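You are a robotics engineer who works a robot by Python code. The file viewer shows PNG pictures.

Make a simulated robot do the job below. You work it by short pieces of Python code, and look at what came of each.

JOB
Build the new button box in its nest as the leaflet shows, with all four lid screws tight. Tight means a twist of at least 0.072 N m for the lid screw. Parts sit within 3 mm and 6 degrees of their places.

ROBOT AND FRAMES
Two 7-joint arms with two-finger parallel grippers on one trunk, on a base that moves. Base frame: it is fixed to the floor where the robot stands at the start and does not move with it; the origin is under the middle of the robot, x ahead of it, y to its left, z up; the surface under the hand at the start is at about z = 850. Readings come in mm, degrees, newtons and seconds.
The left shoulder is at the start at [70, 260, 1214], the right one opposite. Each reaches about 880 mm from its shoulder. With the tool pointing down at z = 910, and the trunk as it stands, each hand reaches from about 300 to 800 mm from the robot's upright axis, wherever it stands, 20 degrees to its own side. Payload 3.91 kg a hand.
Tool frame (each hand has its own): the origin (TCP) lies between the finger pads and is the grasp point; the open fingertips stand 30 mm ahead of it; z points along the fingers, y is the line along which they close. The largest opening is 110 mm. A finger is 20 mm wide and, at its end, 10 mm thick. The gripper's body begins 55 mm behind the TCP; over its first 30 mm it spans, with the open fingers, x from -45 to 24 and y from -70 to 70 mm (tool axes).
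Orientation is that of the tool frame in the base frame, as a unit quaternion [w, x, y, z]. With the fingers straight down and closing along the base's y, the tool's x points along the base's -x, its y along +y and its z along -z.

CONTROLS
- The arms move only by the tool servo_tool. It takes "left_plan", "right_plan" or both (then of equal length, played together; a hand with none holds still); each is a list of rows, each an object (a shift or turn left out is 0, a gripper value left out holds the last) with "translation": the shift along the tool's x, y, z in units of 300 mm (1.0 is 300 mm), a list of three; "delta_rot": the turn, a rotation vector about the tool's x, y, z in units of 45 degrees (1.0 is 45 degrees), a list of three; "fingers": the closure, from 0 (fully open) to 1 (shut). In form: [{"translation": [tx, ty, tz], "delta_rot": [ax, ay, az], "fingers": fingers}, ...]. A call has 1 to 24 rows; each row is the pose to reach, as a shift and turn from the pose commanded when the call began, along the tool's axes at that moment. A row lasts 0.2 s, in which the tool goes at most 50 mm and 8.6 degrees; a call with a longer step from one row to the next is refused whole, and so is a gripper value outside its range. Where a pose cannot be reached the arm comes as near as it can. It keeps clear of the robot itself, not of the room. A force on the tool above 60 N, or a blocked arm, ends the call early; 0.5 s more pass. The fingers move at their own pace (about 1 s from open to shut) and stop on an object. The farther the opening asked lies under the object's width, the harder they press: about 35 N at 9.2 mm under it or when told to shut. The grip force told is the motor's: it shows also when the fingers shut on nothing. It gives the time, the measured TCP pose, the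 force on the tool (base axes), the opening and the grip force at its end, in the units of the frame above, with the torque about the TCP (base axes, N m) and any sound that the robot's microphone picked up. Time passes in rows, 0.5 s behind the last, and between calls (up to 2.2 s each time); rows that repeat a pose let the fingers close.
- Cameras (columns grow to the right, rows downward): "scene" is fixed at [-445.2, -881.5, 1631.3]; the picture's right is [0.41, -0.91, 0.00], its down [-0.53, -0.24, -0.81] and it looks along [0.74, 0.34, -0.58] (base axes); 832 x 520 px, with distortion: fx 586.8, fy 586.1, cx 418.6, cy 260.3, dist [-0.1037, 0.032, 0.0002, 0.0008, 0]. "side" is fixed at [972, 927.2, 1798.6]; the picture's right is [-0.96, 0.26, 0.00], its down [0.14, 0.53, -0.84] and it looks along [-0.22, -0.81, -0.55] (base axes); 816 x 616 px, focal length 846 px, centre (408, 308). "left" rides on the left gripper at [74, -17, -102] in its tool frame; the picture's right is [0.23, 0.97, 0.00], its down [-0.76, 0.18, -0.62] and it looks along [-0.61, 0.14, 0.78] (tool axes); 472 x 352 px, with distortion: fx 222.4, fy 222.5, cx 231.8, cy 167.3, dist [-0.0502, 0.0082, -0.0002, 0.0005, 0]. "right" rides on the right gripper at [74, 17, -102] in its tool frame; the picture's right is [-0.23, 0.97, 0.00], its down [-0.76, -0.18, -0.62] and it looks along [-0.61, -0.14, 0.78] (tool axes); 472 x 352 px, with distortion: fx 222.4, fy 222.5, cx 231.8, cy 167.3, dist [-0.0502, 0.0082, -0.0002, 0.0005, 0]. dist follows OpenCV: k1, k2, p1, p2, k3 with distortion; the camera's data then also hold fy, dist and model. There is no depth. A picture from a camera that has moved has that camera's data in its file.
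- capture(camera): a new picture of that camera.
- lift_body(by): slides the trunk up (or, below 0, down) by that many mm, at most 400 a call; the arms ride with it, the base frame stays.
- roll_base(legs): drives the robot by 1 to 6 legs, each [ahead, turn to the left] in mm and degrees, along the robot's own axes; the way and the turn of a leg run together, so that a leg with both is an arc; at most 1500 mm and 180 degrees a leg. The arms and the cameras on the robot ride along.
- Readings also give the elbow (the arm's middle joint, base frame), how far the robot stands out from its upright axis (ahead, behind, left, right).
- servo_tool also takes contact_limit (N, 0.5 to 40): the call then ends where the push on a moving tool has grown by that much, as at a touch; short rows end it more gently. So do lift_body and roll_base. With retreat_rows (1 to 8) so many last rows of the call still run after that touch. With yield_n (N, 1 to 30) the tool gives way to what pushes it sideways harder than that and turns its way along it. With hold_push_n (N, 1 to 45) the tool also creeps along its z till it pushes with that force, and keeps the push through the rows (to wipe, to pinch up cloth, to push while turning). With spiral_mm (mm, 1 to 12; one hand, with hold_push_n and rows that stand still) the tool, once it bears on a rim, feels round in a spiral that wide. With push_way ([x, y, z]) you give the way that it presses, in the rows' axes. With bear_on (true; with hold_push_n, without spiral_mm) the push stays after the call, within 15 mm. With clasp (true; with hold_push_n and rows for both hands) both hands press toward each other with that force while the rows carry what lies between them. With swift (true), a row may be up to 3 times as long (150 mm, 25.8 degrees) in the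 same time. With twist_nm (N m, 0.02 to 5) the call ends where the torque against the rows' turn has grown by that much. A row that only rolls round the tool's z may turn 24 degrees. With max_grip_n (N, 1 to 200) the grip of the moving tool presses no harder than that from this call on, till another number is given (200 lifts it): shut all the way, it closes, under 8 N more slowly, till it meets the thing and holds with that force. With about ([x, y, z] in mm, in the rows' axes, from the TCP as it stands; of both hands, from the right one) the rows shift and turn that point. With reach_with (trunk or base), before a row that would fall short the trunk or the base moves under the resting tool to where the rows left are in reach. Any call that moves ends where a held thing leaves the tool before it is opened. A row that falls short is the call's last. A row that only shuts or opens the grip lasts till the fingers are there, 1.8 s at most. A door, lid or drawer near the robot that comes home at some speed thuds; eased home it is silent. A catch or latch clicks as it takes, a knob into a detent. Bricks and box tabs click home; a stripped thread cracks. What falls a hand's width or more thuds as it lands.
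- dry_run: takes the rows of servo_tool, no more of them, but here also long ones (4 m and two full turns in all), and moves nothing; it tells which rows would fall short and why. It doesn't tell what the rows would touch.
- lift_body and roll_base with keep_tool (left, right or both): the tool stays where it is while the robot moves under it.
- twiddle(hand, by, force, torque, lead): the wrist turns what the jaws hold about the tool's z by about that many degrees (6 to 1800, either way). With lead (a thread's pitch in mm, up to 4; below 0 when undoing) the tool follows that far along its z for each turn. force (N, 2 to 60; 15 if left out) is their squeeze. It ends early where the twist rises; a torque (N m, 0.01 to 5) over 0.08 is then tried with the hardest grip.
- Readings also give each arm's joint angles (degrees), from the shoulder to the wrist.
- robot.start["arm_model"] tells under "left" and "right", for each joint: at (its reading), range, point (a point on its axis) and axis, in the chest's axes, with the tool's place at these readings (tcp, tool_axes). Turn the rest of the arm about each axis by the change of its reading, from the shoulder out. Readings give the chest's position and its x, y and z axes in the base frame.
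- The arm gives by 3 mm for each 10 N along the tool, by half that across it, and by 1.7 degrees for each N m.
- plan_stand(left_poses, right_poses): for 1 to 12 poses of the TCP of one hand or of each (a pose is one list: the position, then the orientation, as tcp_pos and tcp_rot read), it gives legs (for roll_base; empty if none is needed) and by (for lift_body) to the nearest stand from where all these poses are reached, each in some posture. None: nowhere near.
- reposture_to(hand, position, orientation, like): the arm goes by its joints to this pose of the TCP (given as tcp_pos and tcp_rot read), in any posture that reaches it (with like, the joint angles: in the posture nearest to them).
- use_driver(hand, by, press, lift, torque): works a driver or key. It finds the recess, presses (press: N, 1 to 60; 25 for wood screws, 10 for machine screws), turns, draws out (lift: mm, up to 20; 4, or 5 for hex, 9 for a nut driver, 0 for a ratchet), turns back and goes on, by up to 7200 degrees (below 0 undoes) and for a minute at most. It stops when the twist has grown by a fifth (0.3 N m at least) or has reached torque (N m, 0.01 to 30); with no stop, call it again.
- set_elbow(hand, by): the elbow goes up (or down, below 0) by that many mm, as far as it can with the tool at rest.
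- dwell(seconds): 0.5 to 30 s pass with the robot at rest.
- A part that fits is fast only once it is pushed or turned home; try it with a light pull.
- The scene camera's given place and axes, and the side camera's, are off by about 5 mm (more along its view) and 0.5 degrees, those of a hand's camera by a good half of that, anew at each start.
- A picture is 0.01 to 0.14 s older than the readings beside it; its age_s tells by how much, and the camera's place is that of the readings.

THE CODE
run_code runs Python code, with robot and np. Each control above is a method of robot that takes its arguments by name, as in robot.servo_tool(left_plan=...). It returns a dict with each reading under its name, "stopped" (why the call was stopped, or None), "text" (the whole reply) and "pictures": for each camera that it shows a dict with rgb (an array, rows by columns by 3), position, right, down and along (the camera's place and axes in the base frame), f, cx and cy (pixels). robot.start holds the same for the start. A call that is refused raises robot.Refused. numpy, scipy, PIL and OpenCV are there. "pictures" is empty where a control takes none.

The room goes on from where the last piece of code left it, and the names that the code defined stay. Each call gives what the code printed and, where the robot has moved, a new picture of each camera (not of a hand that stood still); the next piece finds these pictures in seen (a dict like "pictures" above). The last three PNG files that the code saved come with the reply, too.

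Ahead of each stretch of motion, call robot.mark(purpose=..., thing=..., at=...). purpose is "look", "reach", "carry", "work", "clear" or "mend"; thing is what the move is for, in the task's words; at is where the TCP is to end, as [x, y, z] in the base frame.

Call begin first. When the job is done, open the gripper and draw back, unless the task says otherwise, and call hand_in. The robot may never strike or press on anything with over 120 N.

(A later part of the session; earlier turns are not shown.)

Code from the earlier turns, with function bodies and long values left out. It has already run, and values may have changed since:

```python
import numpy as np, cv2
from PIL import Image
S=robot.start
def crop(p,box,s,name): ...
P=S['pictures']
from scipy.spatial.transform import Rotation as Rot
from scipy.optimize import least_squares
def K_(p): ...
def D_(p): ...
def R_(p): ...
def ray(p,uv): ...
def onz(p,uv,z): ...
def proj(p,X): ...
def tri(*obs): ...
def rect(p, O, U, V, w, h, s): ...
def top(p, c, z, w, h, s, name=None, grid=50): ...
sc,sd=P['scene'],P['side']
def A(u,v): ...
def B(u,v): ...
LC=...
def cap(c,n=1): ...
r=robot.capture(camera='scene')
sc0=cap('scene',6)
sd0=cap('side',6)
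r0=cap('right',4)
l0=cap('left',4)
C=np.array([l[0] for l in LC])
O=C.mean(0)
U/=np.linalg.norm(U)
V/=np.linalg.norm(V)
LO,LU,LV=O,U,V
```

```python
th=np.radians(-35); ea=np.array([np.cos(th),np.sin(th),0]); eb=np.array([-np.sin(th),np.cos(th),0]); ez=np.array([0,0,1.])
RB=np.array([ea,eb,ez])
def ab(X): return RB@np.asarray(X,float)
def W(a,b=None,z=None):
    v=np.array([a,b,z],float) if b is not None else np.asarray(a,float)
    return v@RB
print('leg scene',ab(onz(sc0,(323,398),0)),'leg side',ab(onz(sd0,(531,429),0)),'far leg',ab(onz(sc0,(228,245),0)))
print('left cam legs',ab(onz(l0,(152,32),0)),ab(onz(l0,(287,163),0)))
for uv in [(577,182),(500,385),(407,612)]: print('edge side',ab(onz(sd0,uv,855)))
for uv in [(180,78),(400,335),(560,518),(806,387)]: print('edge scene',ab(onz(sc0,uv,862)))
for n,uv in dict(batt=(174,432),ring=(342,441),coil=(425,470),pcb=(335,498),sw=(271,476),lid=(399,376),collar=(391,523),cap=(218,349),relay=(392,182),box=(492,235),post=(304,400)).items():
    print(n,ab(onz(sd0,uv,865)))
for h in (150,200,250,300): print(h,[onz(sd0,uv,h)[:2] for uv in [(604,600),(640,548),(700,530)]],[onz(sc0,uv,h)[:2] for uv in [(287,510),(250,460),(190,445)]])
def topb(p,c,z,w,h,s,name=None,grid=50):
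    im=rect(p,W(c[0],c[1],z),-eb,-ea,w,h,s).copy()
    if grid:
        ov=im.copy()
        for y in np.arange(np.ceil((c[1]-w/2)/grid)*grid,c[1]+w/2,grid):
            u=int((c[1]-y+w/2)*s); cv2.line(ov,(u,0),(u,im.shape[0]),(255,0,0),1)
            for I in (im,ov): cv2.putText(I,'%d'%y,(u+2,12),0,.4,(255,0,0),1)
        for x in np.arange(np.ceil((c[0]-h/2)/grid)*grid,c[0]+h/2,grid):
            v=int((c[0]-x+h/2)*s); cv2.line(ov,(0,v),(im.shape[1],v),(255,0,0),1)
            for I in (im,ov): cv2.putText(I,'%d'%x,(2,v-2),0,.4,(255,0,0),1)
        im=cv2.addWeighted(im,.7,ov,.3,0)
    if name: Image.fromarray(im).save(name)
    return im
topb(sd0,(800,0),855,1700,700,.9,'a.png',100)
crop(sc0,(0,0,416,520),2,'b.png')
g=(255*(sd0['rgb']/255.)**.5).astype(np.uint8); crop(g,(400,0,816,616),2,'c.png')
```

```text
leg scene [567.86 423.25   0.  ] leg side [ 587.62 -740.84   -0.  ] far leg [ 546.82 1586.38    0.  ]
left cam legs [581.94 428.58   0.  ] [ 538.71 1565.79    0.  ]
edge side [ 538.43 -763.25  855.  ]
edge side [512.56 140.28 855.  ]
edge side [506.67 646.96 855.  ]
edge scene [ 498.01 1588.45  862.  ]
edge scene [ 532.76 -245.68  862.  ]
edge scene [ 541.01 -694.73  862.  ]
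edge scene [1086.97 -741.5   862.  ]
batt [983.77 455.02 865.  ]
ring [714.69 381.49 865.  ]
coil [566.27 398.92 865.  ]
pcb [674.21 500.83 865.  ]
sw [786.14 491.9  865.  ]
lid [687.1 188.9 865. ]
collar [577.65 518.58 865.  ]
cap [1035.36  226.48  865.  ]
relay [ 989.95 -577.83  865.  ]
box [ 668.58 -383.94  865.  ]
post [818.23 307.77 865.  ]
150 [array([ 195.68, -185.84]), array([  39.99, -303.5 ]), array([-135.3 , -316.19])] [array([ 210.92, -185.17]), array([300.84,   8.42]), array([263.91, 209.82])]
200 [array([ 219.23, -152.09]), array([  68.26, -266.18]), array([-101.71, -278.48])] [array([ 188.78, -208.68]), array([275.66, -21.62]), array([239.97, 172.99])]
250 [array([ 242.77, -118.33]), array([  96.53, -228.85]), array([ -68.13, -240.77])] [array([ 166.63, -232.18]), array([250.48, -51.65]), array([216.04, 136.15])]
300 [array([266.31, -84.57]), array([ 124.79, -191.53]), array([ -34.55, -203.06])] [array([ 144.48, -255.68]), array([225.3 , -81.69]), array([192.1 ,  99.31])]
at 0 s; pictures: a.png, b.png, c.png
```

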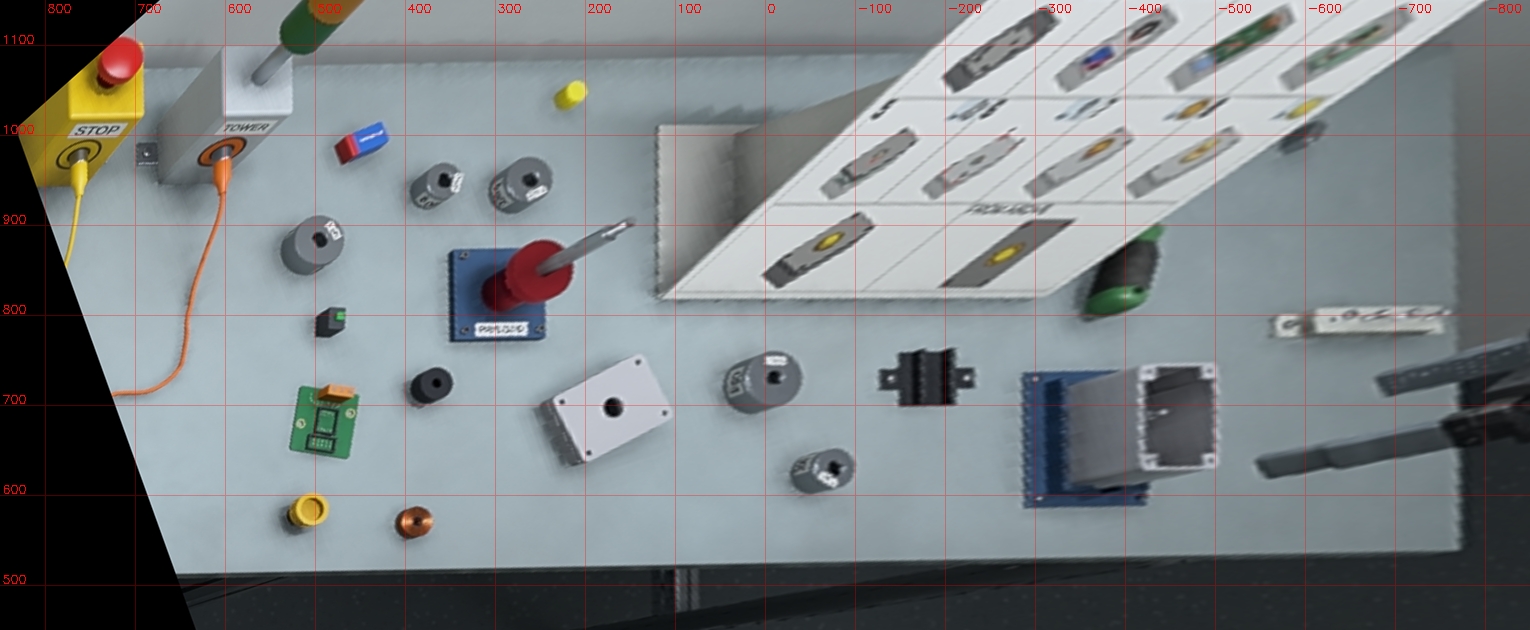

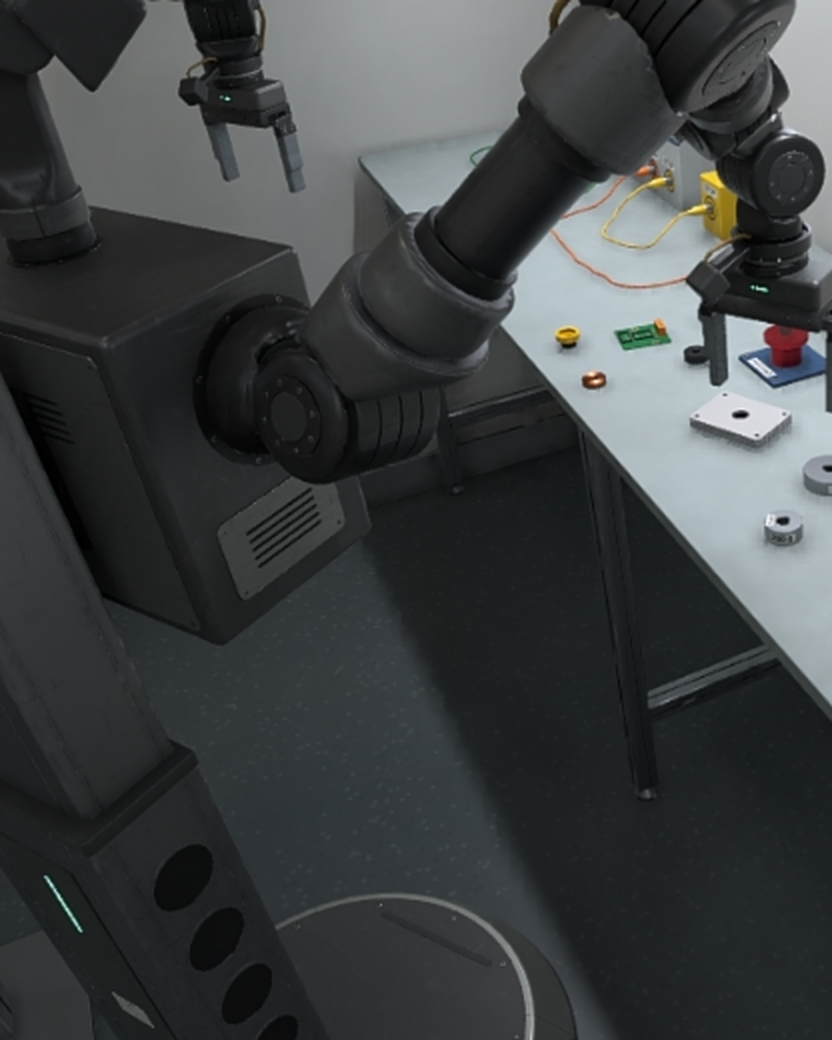

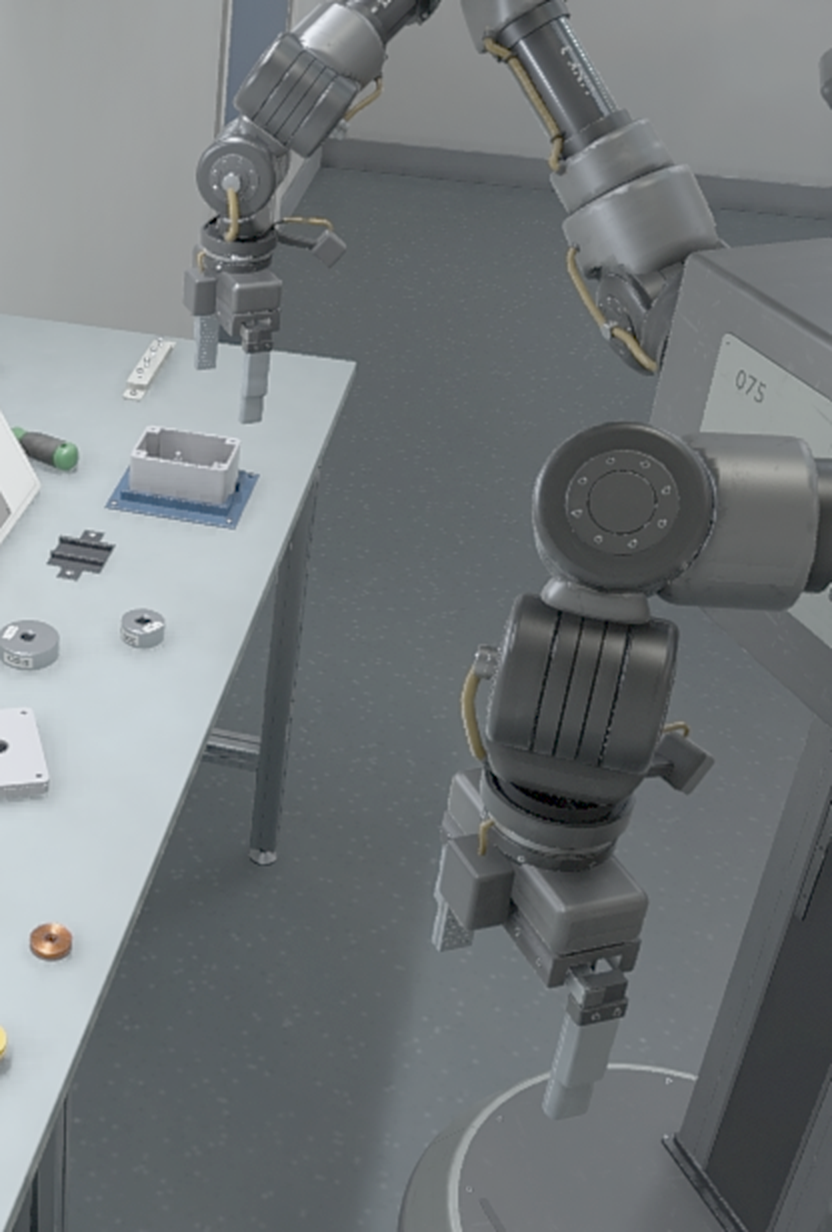

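```python
def ony(p,uv,y):
    o,d=ray(p,uv); return o+d*(y-o[1])/d[1]
for y in (-150,-175): print(y,ony(sc0,(185,264),y),ony(sc0,(112,321),y),ony(sc0,(52,170),y),ony(sd0,(748,126),y))
AM=S['arm_model']
def fk(h,q,full=False):
    m=AM[h]; T=np.eye(4); pts=[]
    for i in range(7):
        ax=np.array(m['axis'][i]);ax/=np.linalg.norm(ax);p=np.array(m['point'][i])
        pts.append(T[:3,:3]@p+T[:3,3])
        Rm=Rot.from_rotvec(ax*np.radians(q[i]-m['at'][i])).as_matrix()
        J=np.eye(4);J[:3,:3]=Rm;J[:3,3]=p-Rm@p;T=T@J
    pos=T[:3,:3]@np.array(m['tcp'])+T[:3,3]; Rt=T[:3,:3]@np.array(m['tool_axes']).T
    return (pos,Rt,np.array(pts)) if full else (pos,Rt)
def Rz(d): return Rot.from_euler('z',d,degrees=True).as_matrix()
R0=np.diag([-1.,1,-1])
def ori(yaw=0,pitch=0,roll=0):
    # yaw about vertical from the bench normal; pitch>0 leans the fingers forward; roll>0 leans them to the left
    return Rz(-35+yaw)@Rot.from_euler('y',-pitch,degrees=True).as_matrix()@Rot.from_euler('x',roll,degrees=True).as_matrix()@R0
def quat(Rm):
    x,y,z,w=Rot.from_matrix(Rm).as_quat(); return [float(w),float(x),float(y),float(z)]
def mat(q): return Rot.from_quat([q[1],q[2],q[3],q[0]]).as_matrix()
def ik(h,pos,Rm,stand,q0=None,n=4):
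    # stand: a,b,heading from bench normal, chest z
    Rc=Rz(-35+stand[2]); c=W(stand[0],stand[1],stand[3]); p=Rc.T@(pos-c); Rt=Rc.T@Rm
    rg=np.array(AM[h]['range']); best=None; rng=np.random.default_rng(0)
    for k in range(n):
        q=np.array(AM[h]['at'] if q0 is None else q0,float) if k==0 else rng.uniform(rg[:,0],rg[:,1])
        q=np.clip(q,rg[:,0]+3.1,rg[:,1]-3.1)
        def f(q):
            a,b=fk(h,q); return np.r_[a-p,300*Rot.from_matrix(b@Rt.T).as_rotvec(),1.0*((q-rg.mean(1))/np.ptp(rg,axis=1)*2)**3]
        s=least_squares(f,q,bounds=(rg[:,0]+3,rg[:,1]-3),max_nfev=40)
        e=np.linalg.norm(s.fun[:6])
        if best is None or e<best[0]-.3: best=(e,s.x)
        if e<.5:break
    return round(float(best[0]),1),best[1].round(0)
T_={'left':dict(batt=(984,455,890,-60),cap=(1035,226,890,0),box=(660,-345,900,0),box90=(630,-345,900,-90),boxhi=(660,-345,1020,-90),collar=(578,518,900,0)),
    'right':dict(relay=(995,-578,890,0),screw=(800,-690,900,0),box=(660,-345,900,0))}
for st in [(330,-20,0,1213),(350,-20,0,1213),(350,-20,0,1170)]:
    print(st)
    for h in T_:
        for n,t in T_[h].items(): print('  ',h,n,*ik(h,W(*t[:3]),ori(t[3]),st))
print(robot.plan_stand(left_poses=[list(W(*t[:3]))+quat(ori(t[3])) for t in T_['left'].values()],right_poses=[list(W(*t[:3]))+quat(ori(t[3])) for t in T_['right'].values()])['text'])
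```

```text
-150 [ 148.25 -150.   1020.56] [ -22.84 -150.   1020.42] [ -24.37 -150.   1290.58] [ 128.8  -150.   1313.51]
-175 [ 127.97 -175.   1041.43] [ -37.27 -175.   1041.29] [ -38.76 -175.   1302.22] [ 109.23 -175.   1302.25]
(330, -20, 0, 1213)
   left batt 0.0 [  92.   27. -131.   34.  -66.   34.   44.]
   left cap 0.0 [  91.    1. -143.   29.  -59.   45.  130.]
   left box 162.5 [ 65. -20. -79.  75. -79. -25. 169.]
   left box90 155.8 [ 77. -20. -90.  87. -74. -13. 103.]
   left boxhi 148.2 [106. -20. -93.  91. -63.  12. 116.]
   left collar 0.1 [ 39. 100. -60. 130. -69.  -7. 120.]
   right relay 20.5 [  88.   27. -144.   20.  -58.   48.  100.]
   right screw 0.0 [-61. 126.   8.  71. -37.  32. 111.]
   right box 6.3 [-58. 144.  18. 141. -35. -16. 169.]
(350, -20, 0, 1213)
   left batt 0.0 [  94.   33. -124.   46.  -68.   24.   47.]
   left cap 0.0 [  92.    8. -125.   38.  -69.   28.  125.]
   left box 167.6 [ 62. -20. -78.  76. -80. -27. 169.]
   left box90 159.7 [ 76. -20. -90.  90. -75. -14. 105.]
   left boxhi 151.1 [107. -20. -93.  93. -62.  13. 119.]
   left collar 0.0 [ 41. 103. -65. 132. -65.  -8. 119.]
   right relay 7.3 [  89.   28. -144.   21.  -60.   49.   98.]
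   right screw 0.0 [-57. 123.   7.  76. -39.  29. 109.]
   right box 17.4 [-59. 144.  18. 141. -35. -16. 169.]
(350, -20, 0, 1170)
   left batt 0.0 [ 100.   34. -128.   50.  -70.   27.   48.]
   left cap 0.0 [  97.    9. -127.   43.  -70.   31.  127.]
   left box 178.3 [ 69. -20. -77.  76. -81. -19. 169.]
   left box90 161.0 [ 87. -20. -91.  93. -71.  -4. 112.]
   left boxhi 146.4 [118. -20. -94.  93. -56.  21. 123.]
   left collar 0.0 [  9. 117. -44. 135. -48.  -2. 121.]
   right relay 4.0 [  96.   26.  144.   28.   60.   50. -156.]
   right screw 0.0 [-50. 123.   5.  77. -45.  30. 107.]
   right box 30.9 [-50. 144.  17. 141. -36.  -6. 169.]
legs: None
by: None
at 0 s; pictures: scene, side
```

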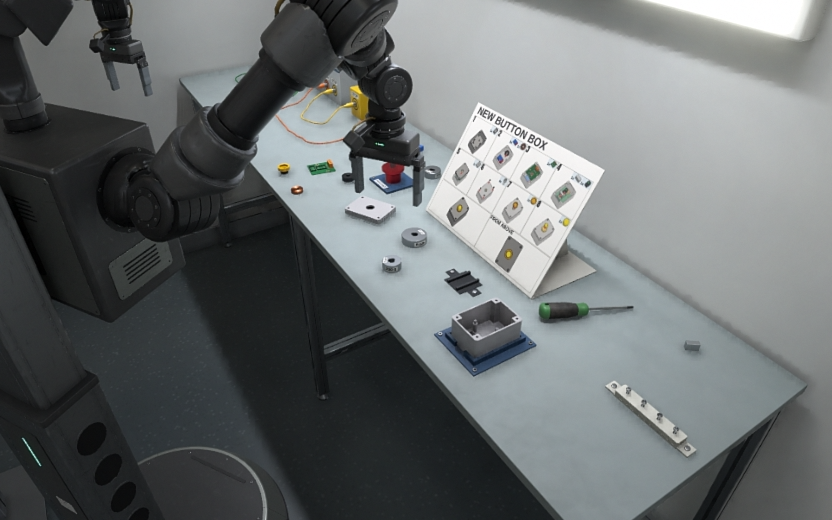

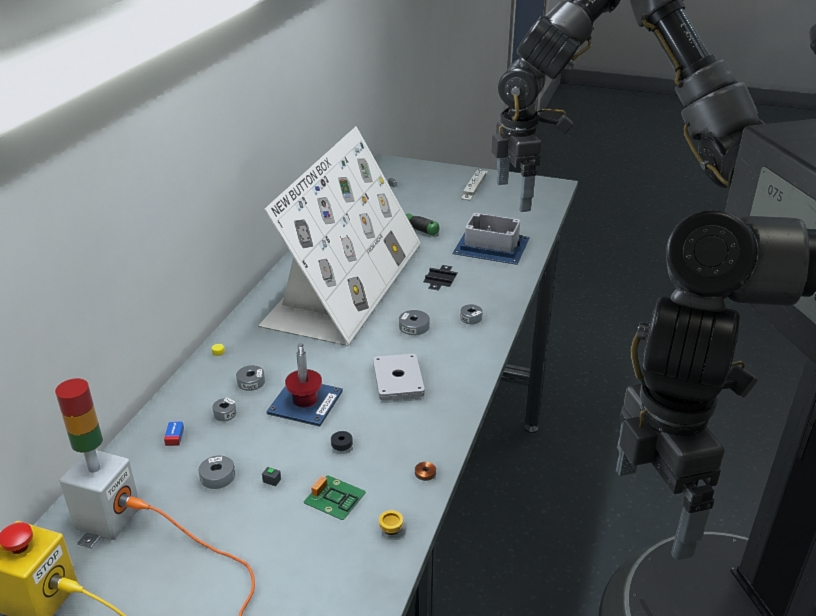

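```python
from scipy.spatial.transform import Slerp
LOG=[]
def show(r,h='right'):
    Rm=mat(r[h+'_tcp_rot']); e=Rot.from_matrix(Rz(35)@Rm@R0).as_euler('ZYX',degrees=True)
    print('t',r['t'],'stop',r['stopped'],'| ab',ab(r[h+'_tcp_pos']),'ypr',e*[1,-1,1],'F',ab(r[h+'_contact_force']),'T',ab(r[h+'_torque']),'w',r[h+'_gripper_width'],'g',r[h+'_finger_force'])
robot.mark(purpose='look',thing='box in its nest and the leaflet',at=[float(v) for v in W(722,-321,1116)])
r=robot.roll_base(legs=[[320,-33]]); LOG.append(r)
print(r['text']); show(r); show(r,'left')
```

```text
t: 2.8
left_tcp_pos: [988.4, -83.3, 1157.8]
left_tcp_rot: [0.0, 0.29, 0.957, 0.0]
left_contact_force: [-0.7, -0.5, 0.7]
left_torque: [-0.04, 0.02, 0.0]
left_gripper_width: 109.8
left_finger_force: 0.0
left_joint angles: [132.6, 33.6, -132.2, 80.7, -81.3, 36.3, 126.8]
left_elbow: [825.4, 99.7, 1418.4]
right_tcp_pos: [398.9, -679.1, 1116.4]
right_tcp_rot: [0.0, 0.29, 0.957, 0.0]
right_contact_force: [0.8, 0.1, -0.6]
right_torque: [-0.02, 0.04, -0.02]
right_gripper_width: 110.0
right_finger_force: 0.0
right_joint angles: [-17.3, 140.1, 8.9, 121.6, -49.6, 31.4, 145.5]
right_elbow: [180.3, -612.2, 1486.0]
trunk travel left (down, up): [-724.0, 216.0]
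robot x, y, heading: [299.4, -96.0, -33.7]
stands out: [617.0, 284.0, 534.0, 580.0]
chest position: [303.9, -91.9, 1212.2]
chest axes: [[0.8318, -0.5551, 0.0006], [0.5551, 0.8318, -0.0003], [-0.0003, 0.0006, 1.0]]
t 2.8 stop None | ab [ 716.28 -327.49 1116.4 ] ypr [ 1.28 -0.    0.  ] F [ 0.6   0.54 -0.6 ] T [-0.04  0.02 -0.02] w 110.0 g 0.0
t 2.8 stop None | ab [ 857.43  498.69 1157.8 ] ypr [ 1.28 -0.    0.  ] F [-0.29 -0.81  0.7 ] T [-0.04 -0.01  0.  ] w 109.8 g 0.0
at 3 s; pictures: scene, right, left, side
```

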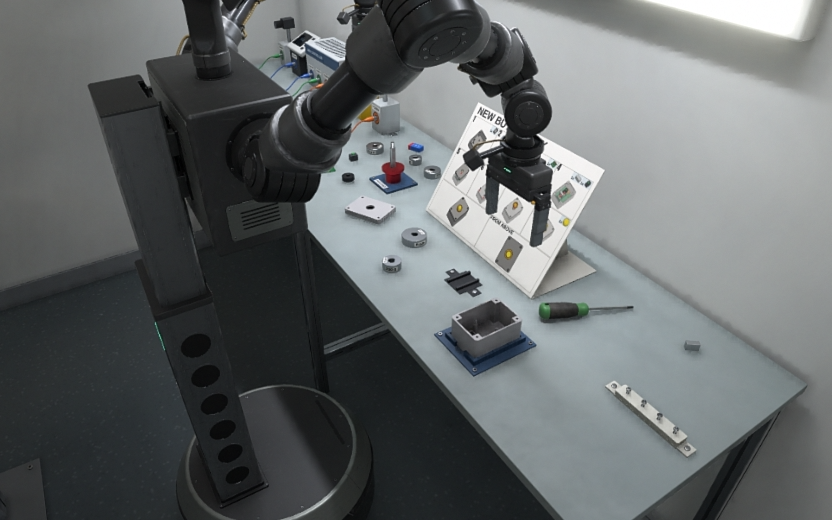

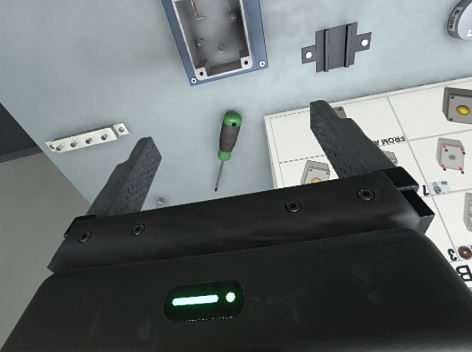

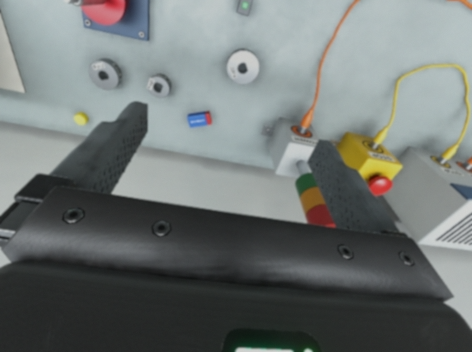

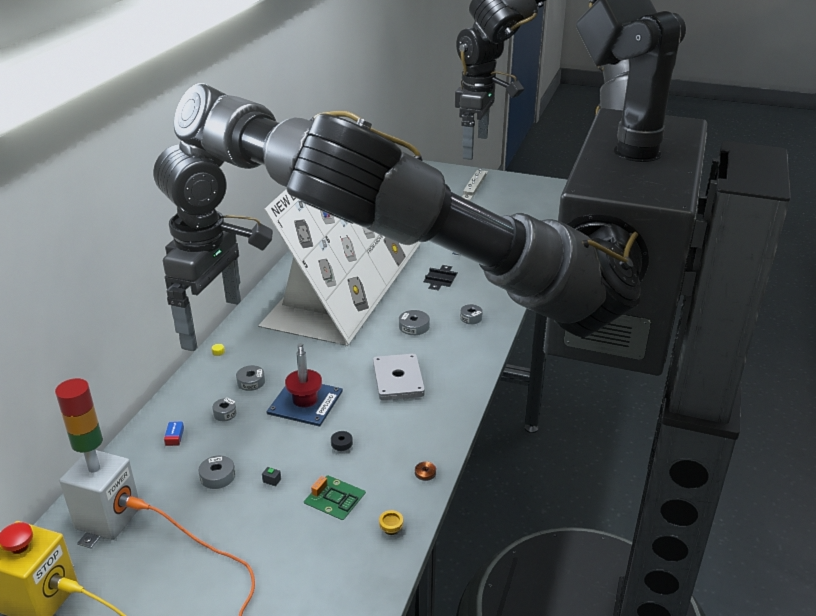

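```python
r1=cap('right',4); l1=cap('left',4); sc1=cap('scene',4)
crop(r1,(150,0,290,100),9,'a.png'); crop(r0,(15,0,145,125),8,'b.png'); crop(sc1,(430,285,545,380),9,'c.png')
print(ab(r1['position']))
```

```text
[ 641.87 -311.71 1219.3 ]
at 3 s; pictures: a.png, b.png, c.png
```

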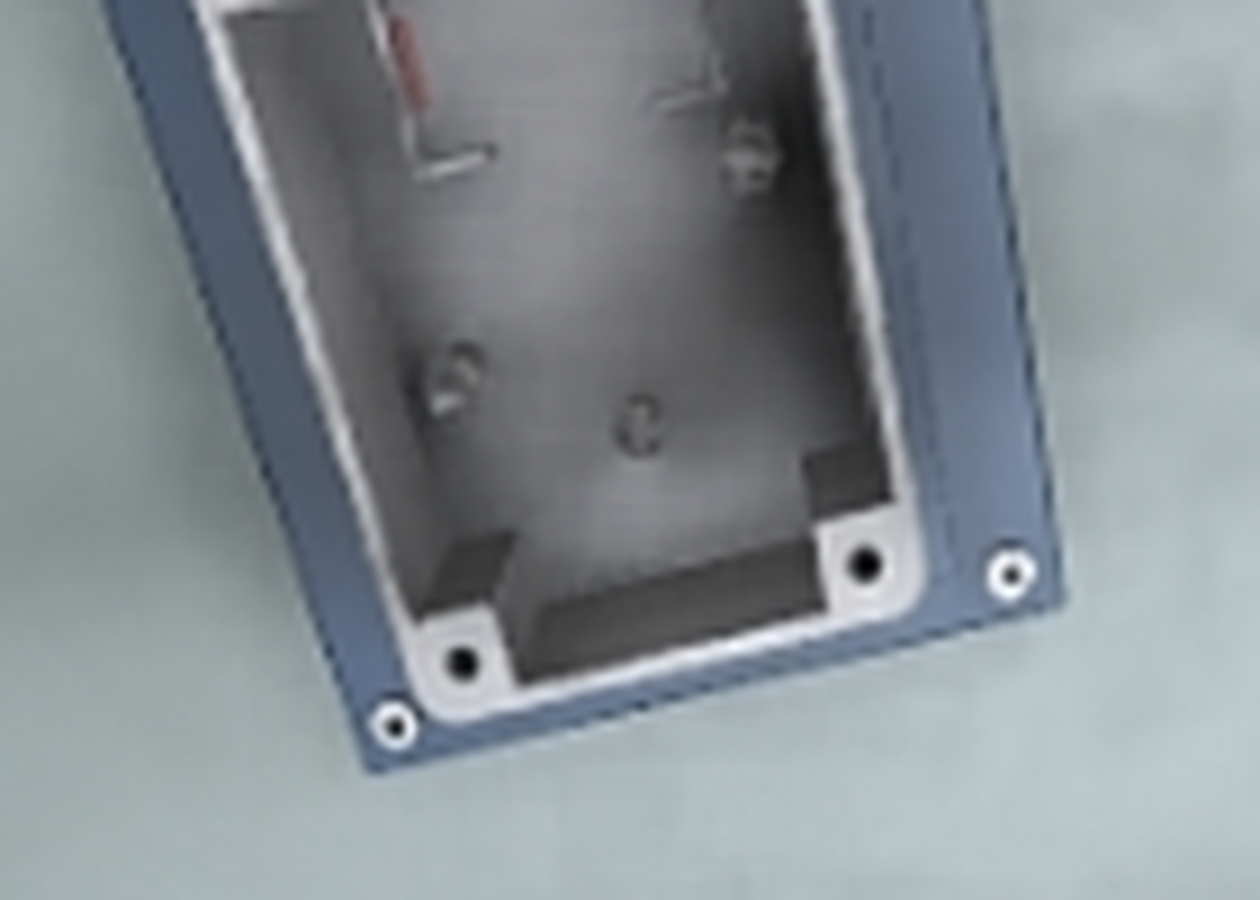

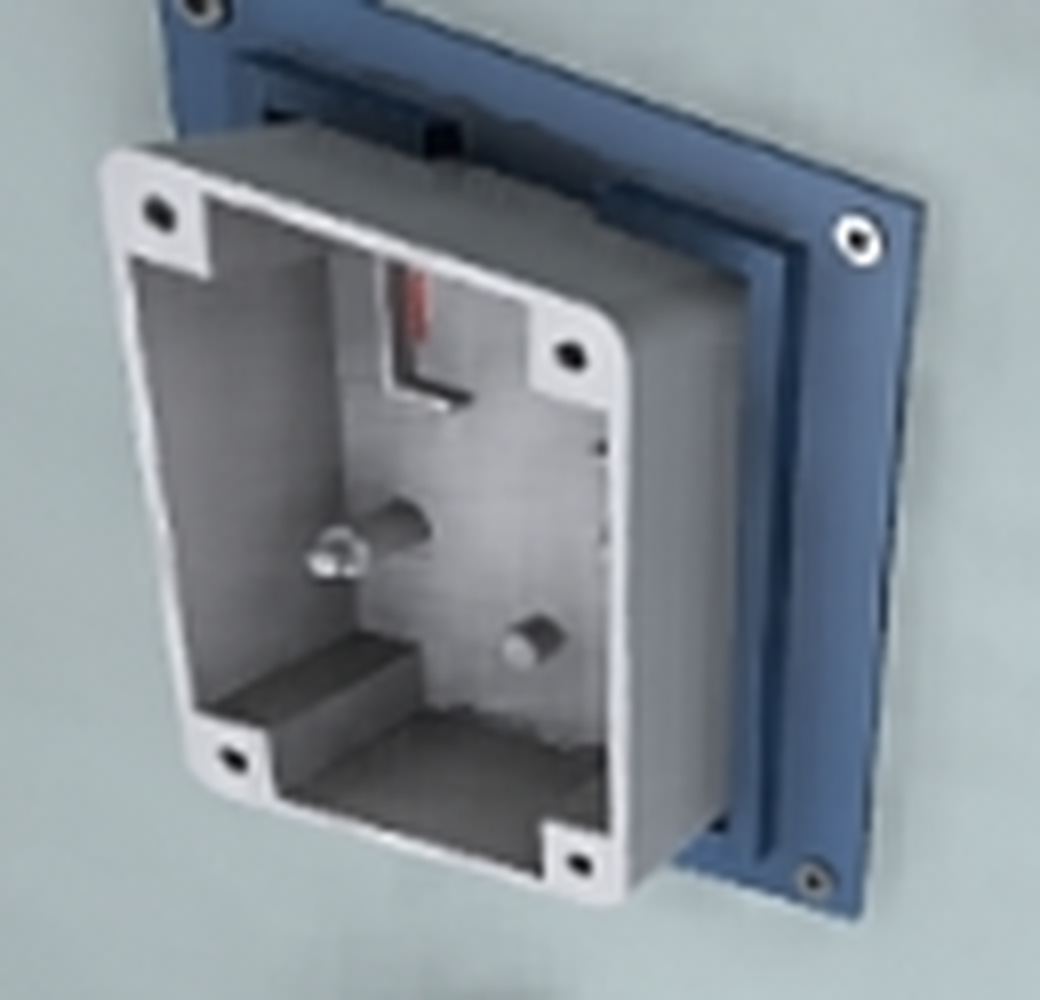

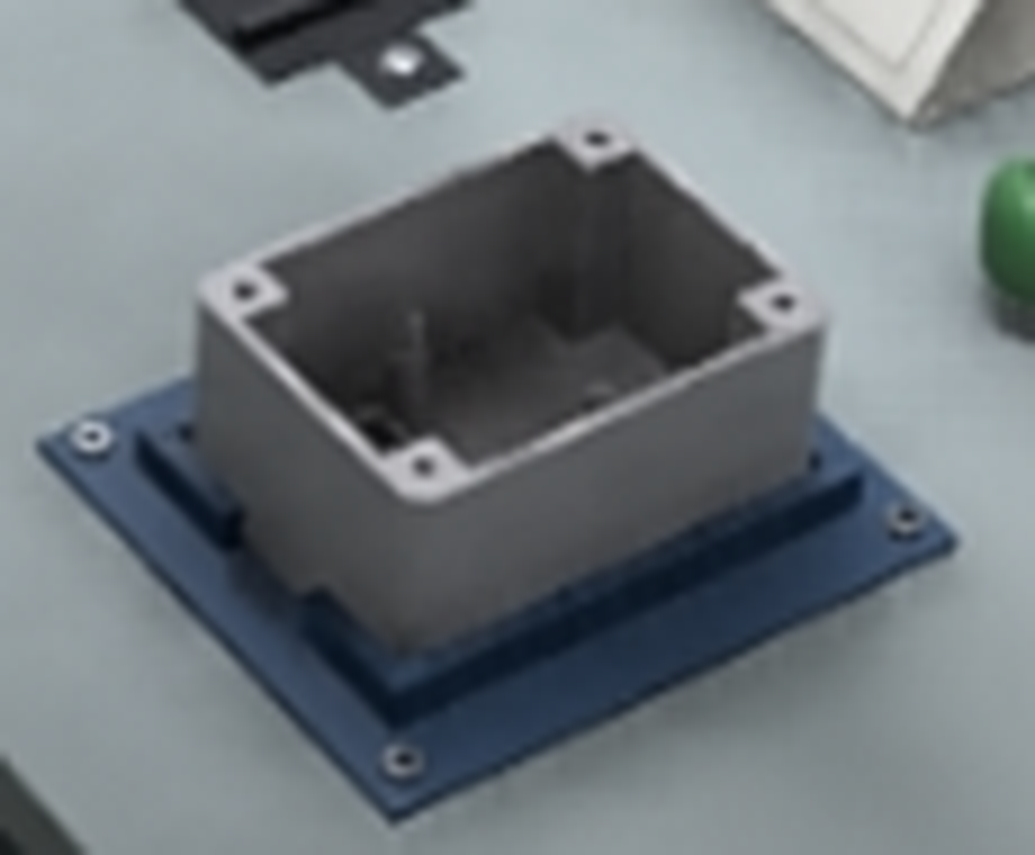

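```python
def cp(box,s): return lambda u,v:(box[0]+u/s-.5,box[1]+v/s-.5)
A=cp((150,0),9);B=cp((15,0),8);Cc=cp((430,285),9)
for n,a,b,c in [('hFR',(462,663),(234,759),(784,302)),('hFL',(866,565),(580,863),(596,139)),('nestFL',(1011,574),(814,880),None),('nestFR',(395,726),None,(905,517)),
    ('peg',(638,432),(520,650),None),('postR',(445,402),(322,560),None),('cradFR',(422,176),(388,393),None),('hNR',None,(159,213),(423,467)),('hNL',None,(571,355),(244,291)),('postL',(752,165),None,(415,315))]:
    obs=[]
    if a: obs.append((r1,A(*a)))
    if b: obs.append((r0,B(*b)))
    if c and len(obs)<2: obs.append((sc1,Cc(*c)))
    X,e=tri(*obs); print(n,ab(X),e)

CMD={}
def setcmd(r,h): CMD[h]=(np.array(r[h+'_tcp_pos'],float),mat(r[h+'_tcp_rot']))
for h in ('left','right'): setcmd(r,h)
def path(h,wps,v=42,w=7.6,n=None,ease=True,rnd=.8):
    # wps: list of (bench position or None, R or None); returns poses, corners rounded
    ps=[CMD[h][0]];Rs=[CMD[h][1]]
    for p,Rm in wps: ps.append(ps[-1] if p is None else W(p)); Rs.append(Rs[-1] if Rm is None else Rm)
    ps=np.array(ps);RR=Rot.from_matrix(np.array(Rs))
    d=[max(np.linalg.norm(ps[i+1]-ps[i])/v,np.degrees((RR[i+1]*RR[i].inv()).magnitude())/w,1e-4) for i in range(len(ps)-1)]
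    s=np.r_[0,np.cumsum(d)];L=s[-1];sl=Slerp(s,RR)
    if n is None: n=max(1,int(np.ceil(L+(1 if ease and L>1 else 0))))
    wt=np.ones(n)
    if ease and n>2: wt[0]=wt[-1]=.5
    ts=np.cumsum(wt)/wt.sum()*L; out=[]
    for t in ts:
        t=min(t,L);k=min(rnd,t,L-t);tt=t+np.linspace(-k,k,9)
        out.append((np.array([np.interp(tt,s,ps[:,j]).mean() for j in range(3)]),sl([t]).as_matrix()[0]))
    return out
def rows(h,poses,width=None):
    p0,Rc=CMD[h];o=[]
    for i,(p,Rm) in enumerate(poses):
        row=dict(translation=[float(x) for x in Rc.T@(p-p0)/300],delta_rot=[float(x) for x in np.degrees(Rot.from_matrix(Rc.T@Rm).as_rotvec())/45])
        wd=width[i] if isinstance(width,list) else width
        if wd is not None: row['fingers']=float(np.clip(1-wd/110,0,1))
        o.append(row)
    return o
def play(h,poses,width=None,quiet=False,**kw):
    global r
    i=0
    while i<len(poses):
        m=22 if len(poses)-i>24 else 24
        ch=poses[i:i+m]; wd=width[i:i+m] if isinstance(width,list) else width
        r=robot.servo_tool(**{h+'_plan':rows(h,ch,wd)},**kw); LOG.append(r); i+=m
        if r['stopped'] or any(k in kw for k in ('hold_push_n','yield_n')):
            setcmd(r,h)
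            if r['stopped']: break
        else: CMD[h]=ch[-1]
    if not quiet:
        show(r,h); print('   read-cmd',ab(np.array(r[h+'_tcp_pos'])-CMD[h][0]),'q',r[h+'_joint angles'])
        ex=[k for k in r if k not in S]
        for k in ex: print('   ',k,':',r[k])
    return r
def go(wps,width=None,h='right',v=42,w=7.6,n=None,ease=True,rnd=.8,hold=0,**kw):
    ps=path(h,wps,v,w,n,ease,rnd); return play(h,ps+[ps[-1]]*hold,width,**kw)
def dry(wps,h='right',**kw):
    ps=path(h,wps,**kw)
    if len(ps)>24: ps=path(h,wps,n=24)
    print(robot.dry_run(**{h+'_plan':rows(h,ps)})['text'])
def mark(p,t,at): robot.mark(purpose=p,thing=t,at=[float(x) for x in W(at)])
dry([((670,-360,985),ori(0,-12))])
dry([((887,-150,1144),ori(0,50))])
```

```text
hFR [ 719.66 -369.9   904.33] [1.36, 1.36]
hFL [ 718.47 -307.78  903.81] [1.08, 1.08]
nestFL [ 737.29 -283.04  852.39] [1.05, 1.05]
nestFR [ 734.16 -391.55  865.5 ] [1.75, 1.75]
peg [ 700.86 -339.61  863.35] [1.37, 1.37]
postR [ 687.64 -366.1   880.33] [1.11, 1.11]
cradFR [ 659.55 -363.24  862.77] [1.38, 1.38]
hNR [ 624.45 -365.73  911.72] [1.01, 1.01]
hNL [ 622.58 -304.33  912.92] [1.08, 1.08]
postL [ 662.99 -313.23  894.16] [2.79, 2.79]
every row is in reach
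right hand would fall short: row 8 (row 8: joint 1, 5, 7 at its end (1 is at the shoulder); short by 8.0 mm and 2.0 degrees; the last pose is in reach with the trunk moved by -50.0 mm; with reach_with the robot looks for a place from which the rows are in reach)
at 3 s; pictures: scene, side
```

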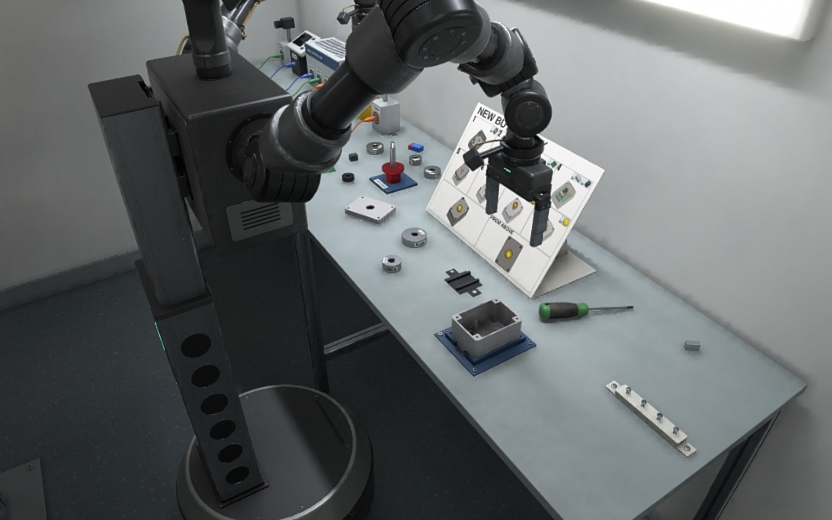

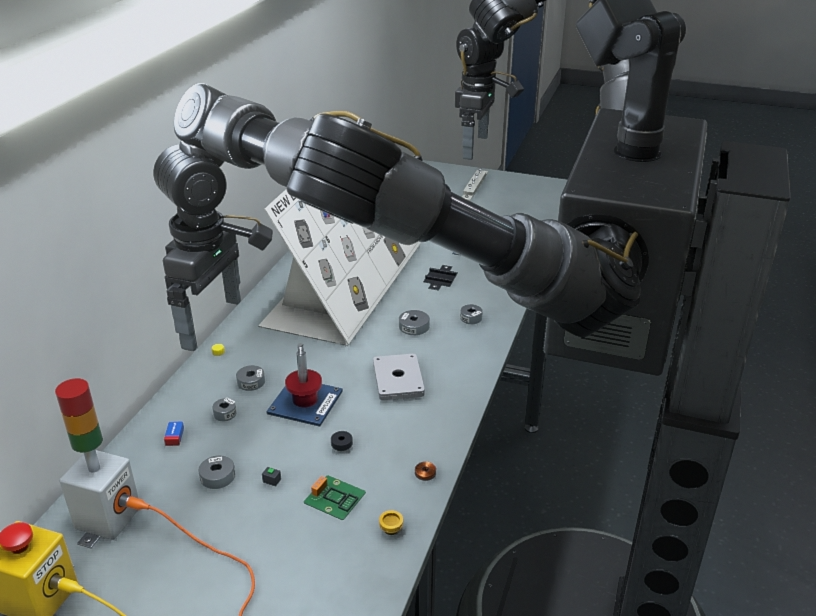

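```python
mark('look','inside of the button box',(686,-338,948))
go([((686,-338,948),ori(0,-17))])
r2=cap('right',4)
crop(r2,(110,0,310,200),5.5,'a.png')
print(ab(r2['position']))
```

```text
t 4.5 stop None | ab [ 687.78 -340.48  946.8 ] ypr [  0.03 -16.99  -0.05] F [-0.59  0.32  0.4 ] T [ 0.04 -0.01 -0.01] w 110.0 g 0.0
   read-cmd [ 1.78 -2.48 -1.2 ] q [-48.3, 135.2, 14.4, 115.7, -50.6, 23.3, 143.9]
    right joints allow a turn about the tool's z of : [30.0, -320.0]
[ 646.06 -323.79 1068.1 ]
at 5 s; pictures: scene, right, side, a.png
```

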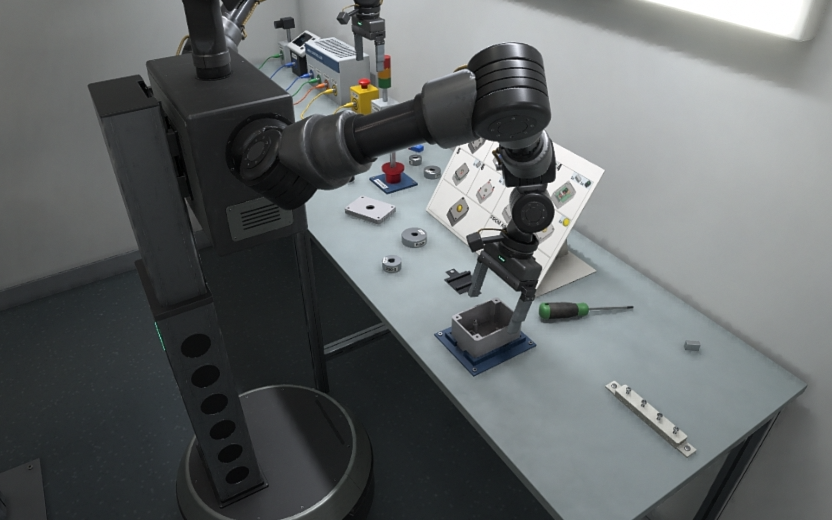

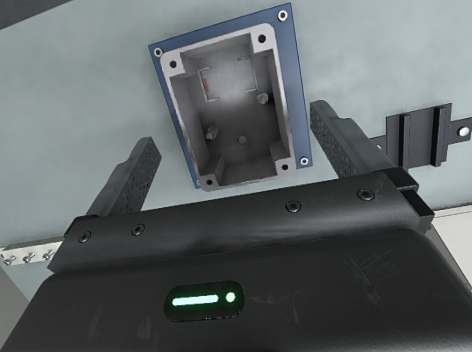

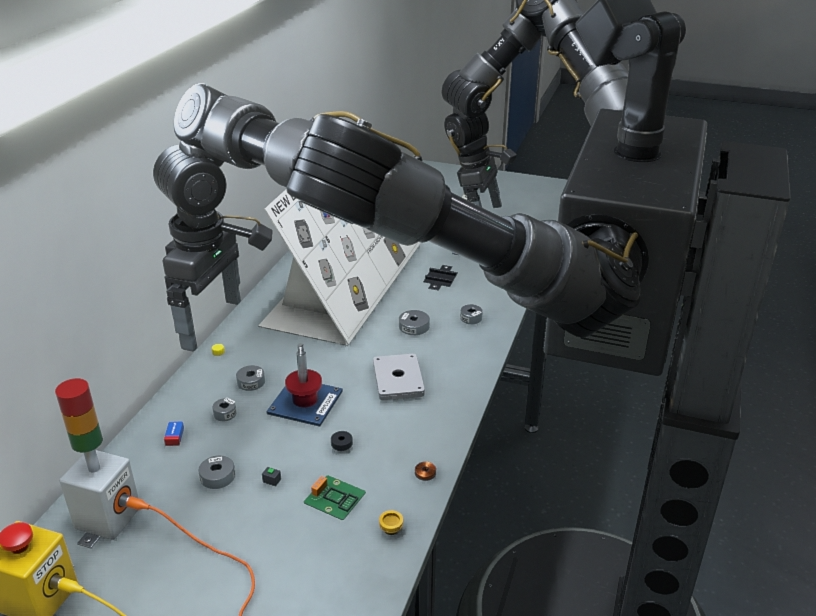

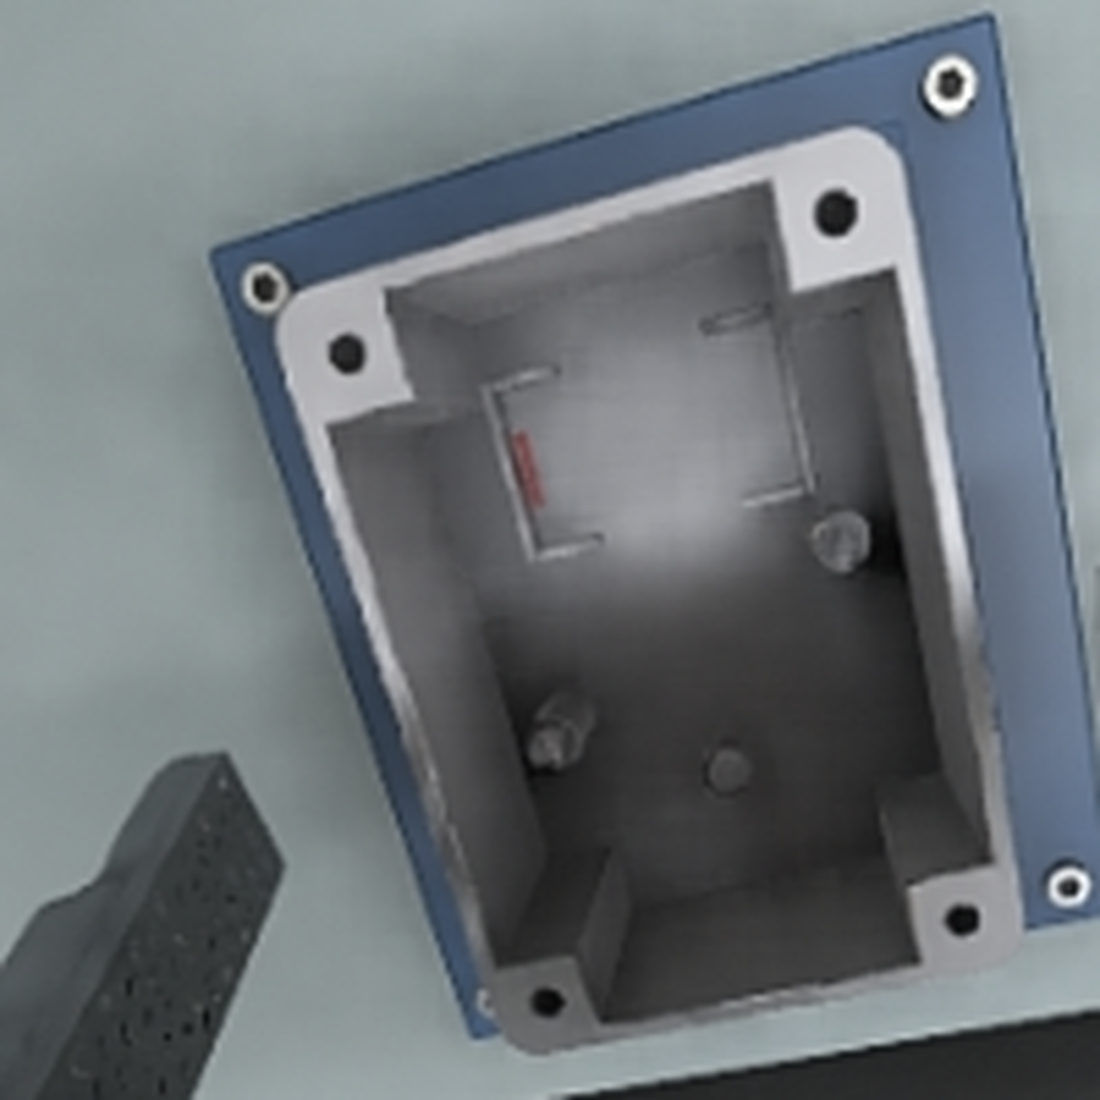

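```python
def tcp_for_cam(c,Rm): return ab(W(c)-Rm@np.array([74,17,-102.]))
for yaw,pit,c in [(12,46,(768,-160,1155)),(15,45,(775,-160,1160))]:
    Rm=ori(yaw,pit); t=tcp_for_cam(c,Rm); print(t)
    nrm=np.cross(LV,LU); nrm/=np.linalg.norm(nrm)
    print([round(float((W(t)+Rm@np.array(q)-LO)@nrm)) for q in [(-10,65,30),(10,65,30),(-10,-65,30),(10,-65,30),(-45,-70,-55)]])
    dry([((720,-310,1030),ori(3,0)),(t,Rm)])
topb(r2,(671,-336),864,100,130,8,'a.png',10)
topb(r2,(671,-336),908,100,130,8,'b.png',10)
```

```text
[ 893.59 -150.69 1137.38]
[47, 52, 23, 28, 95]
every row is in reach
[ 899.61 -144.21 1140.2 ]
[46, 51, 17, 22, 87]
every row is in reach
at 5 s; pictures: scene, side, a.png, b.png
```

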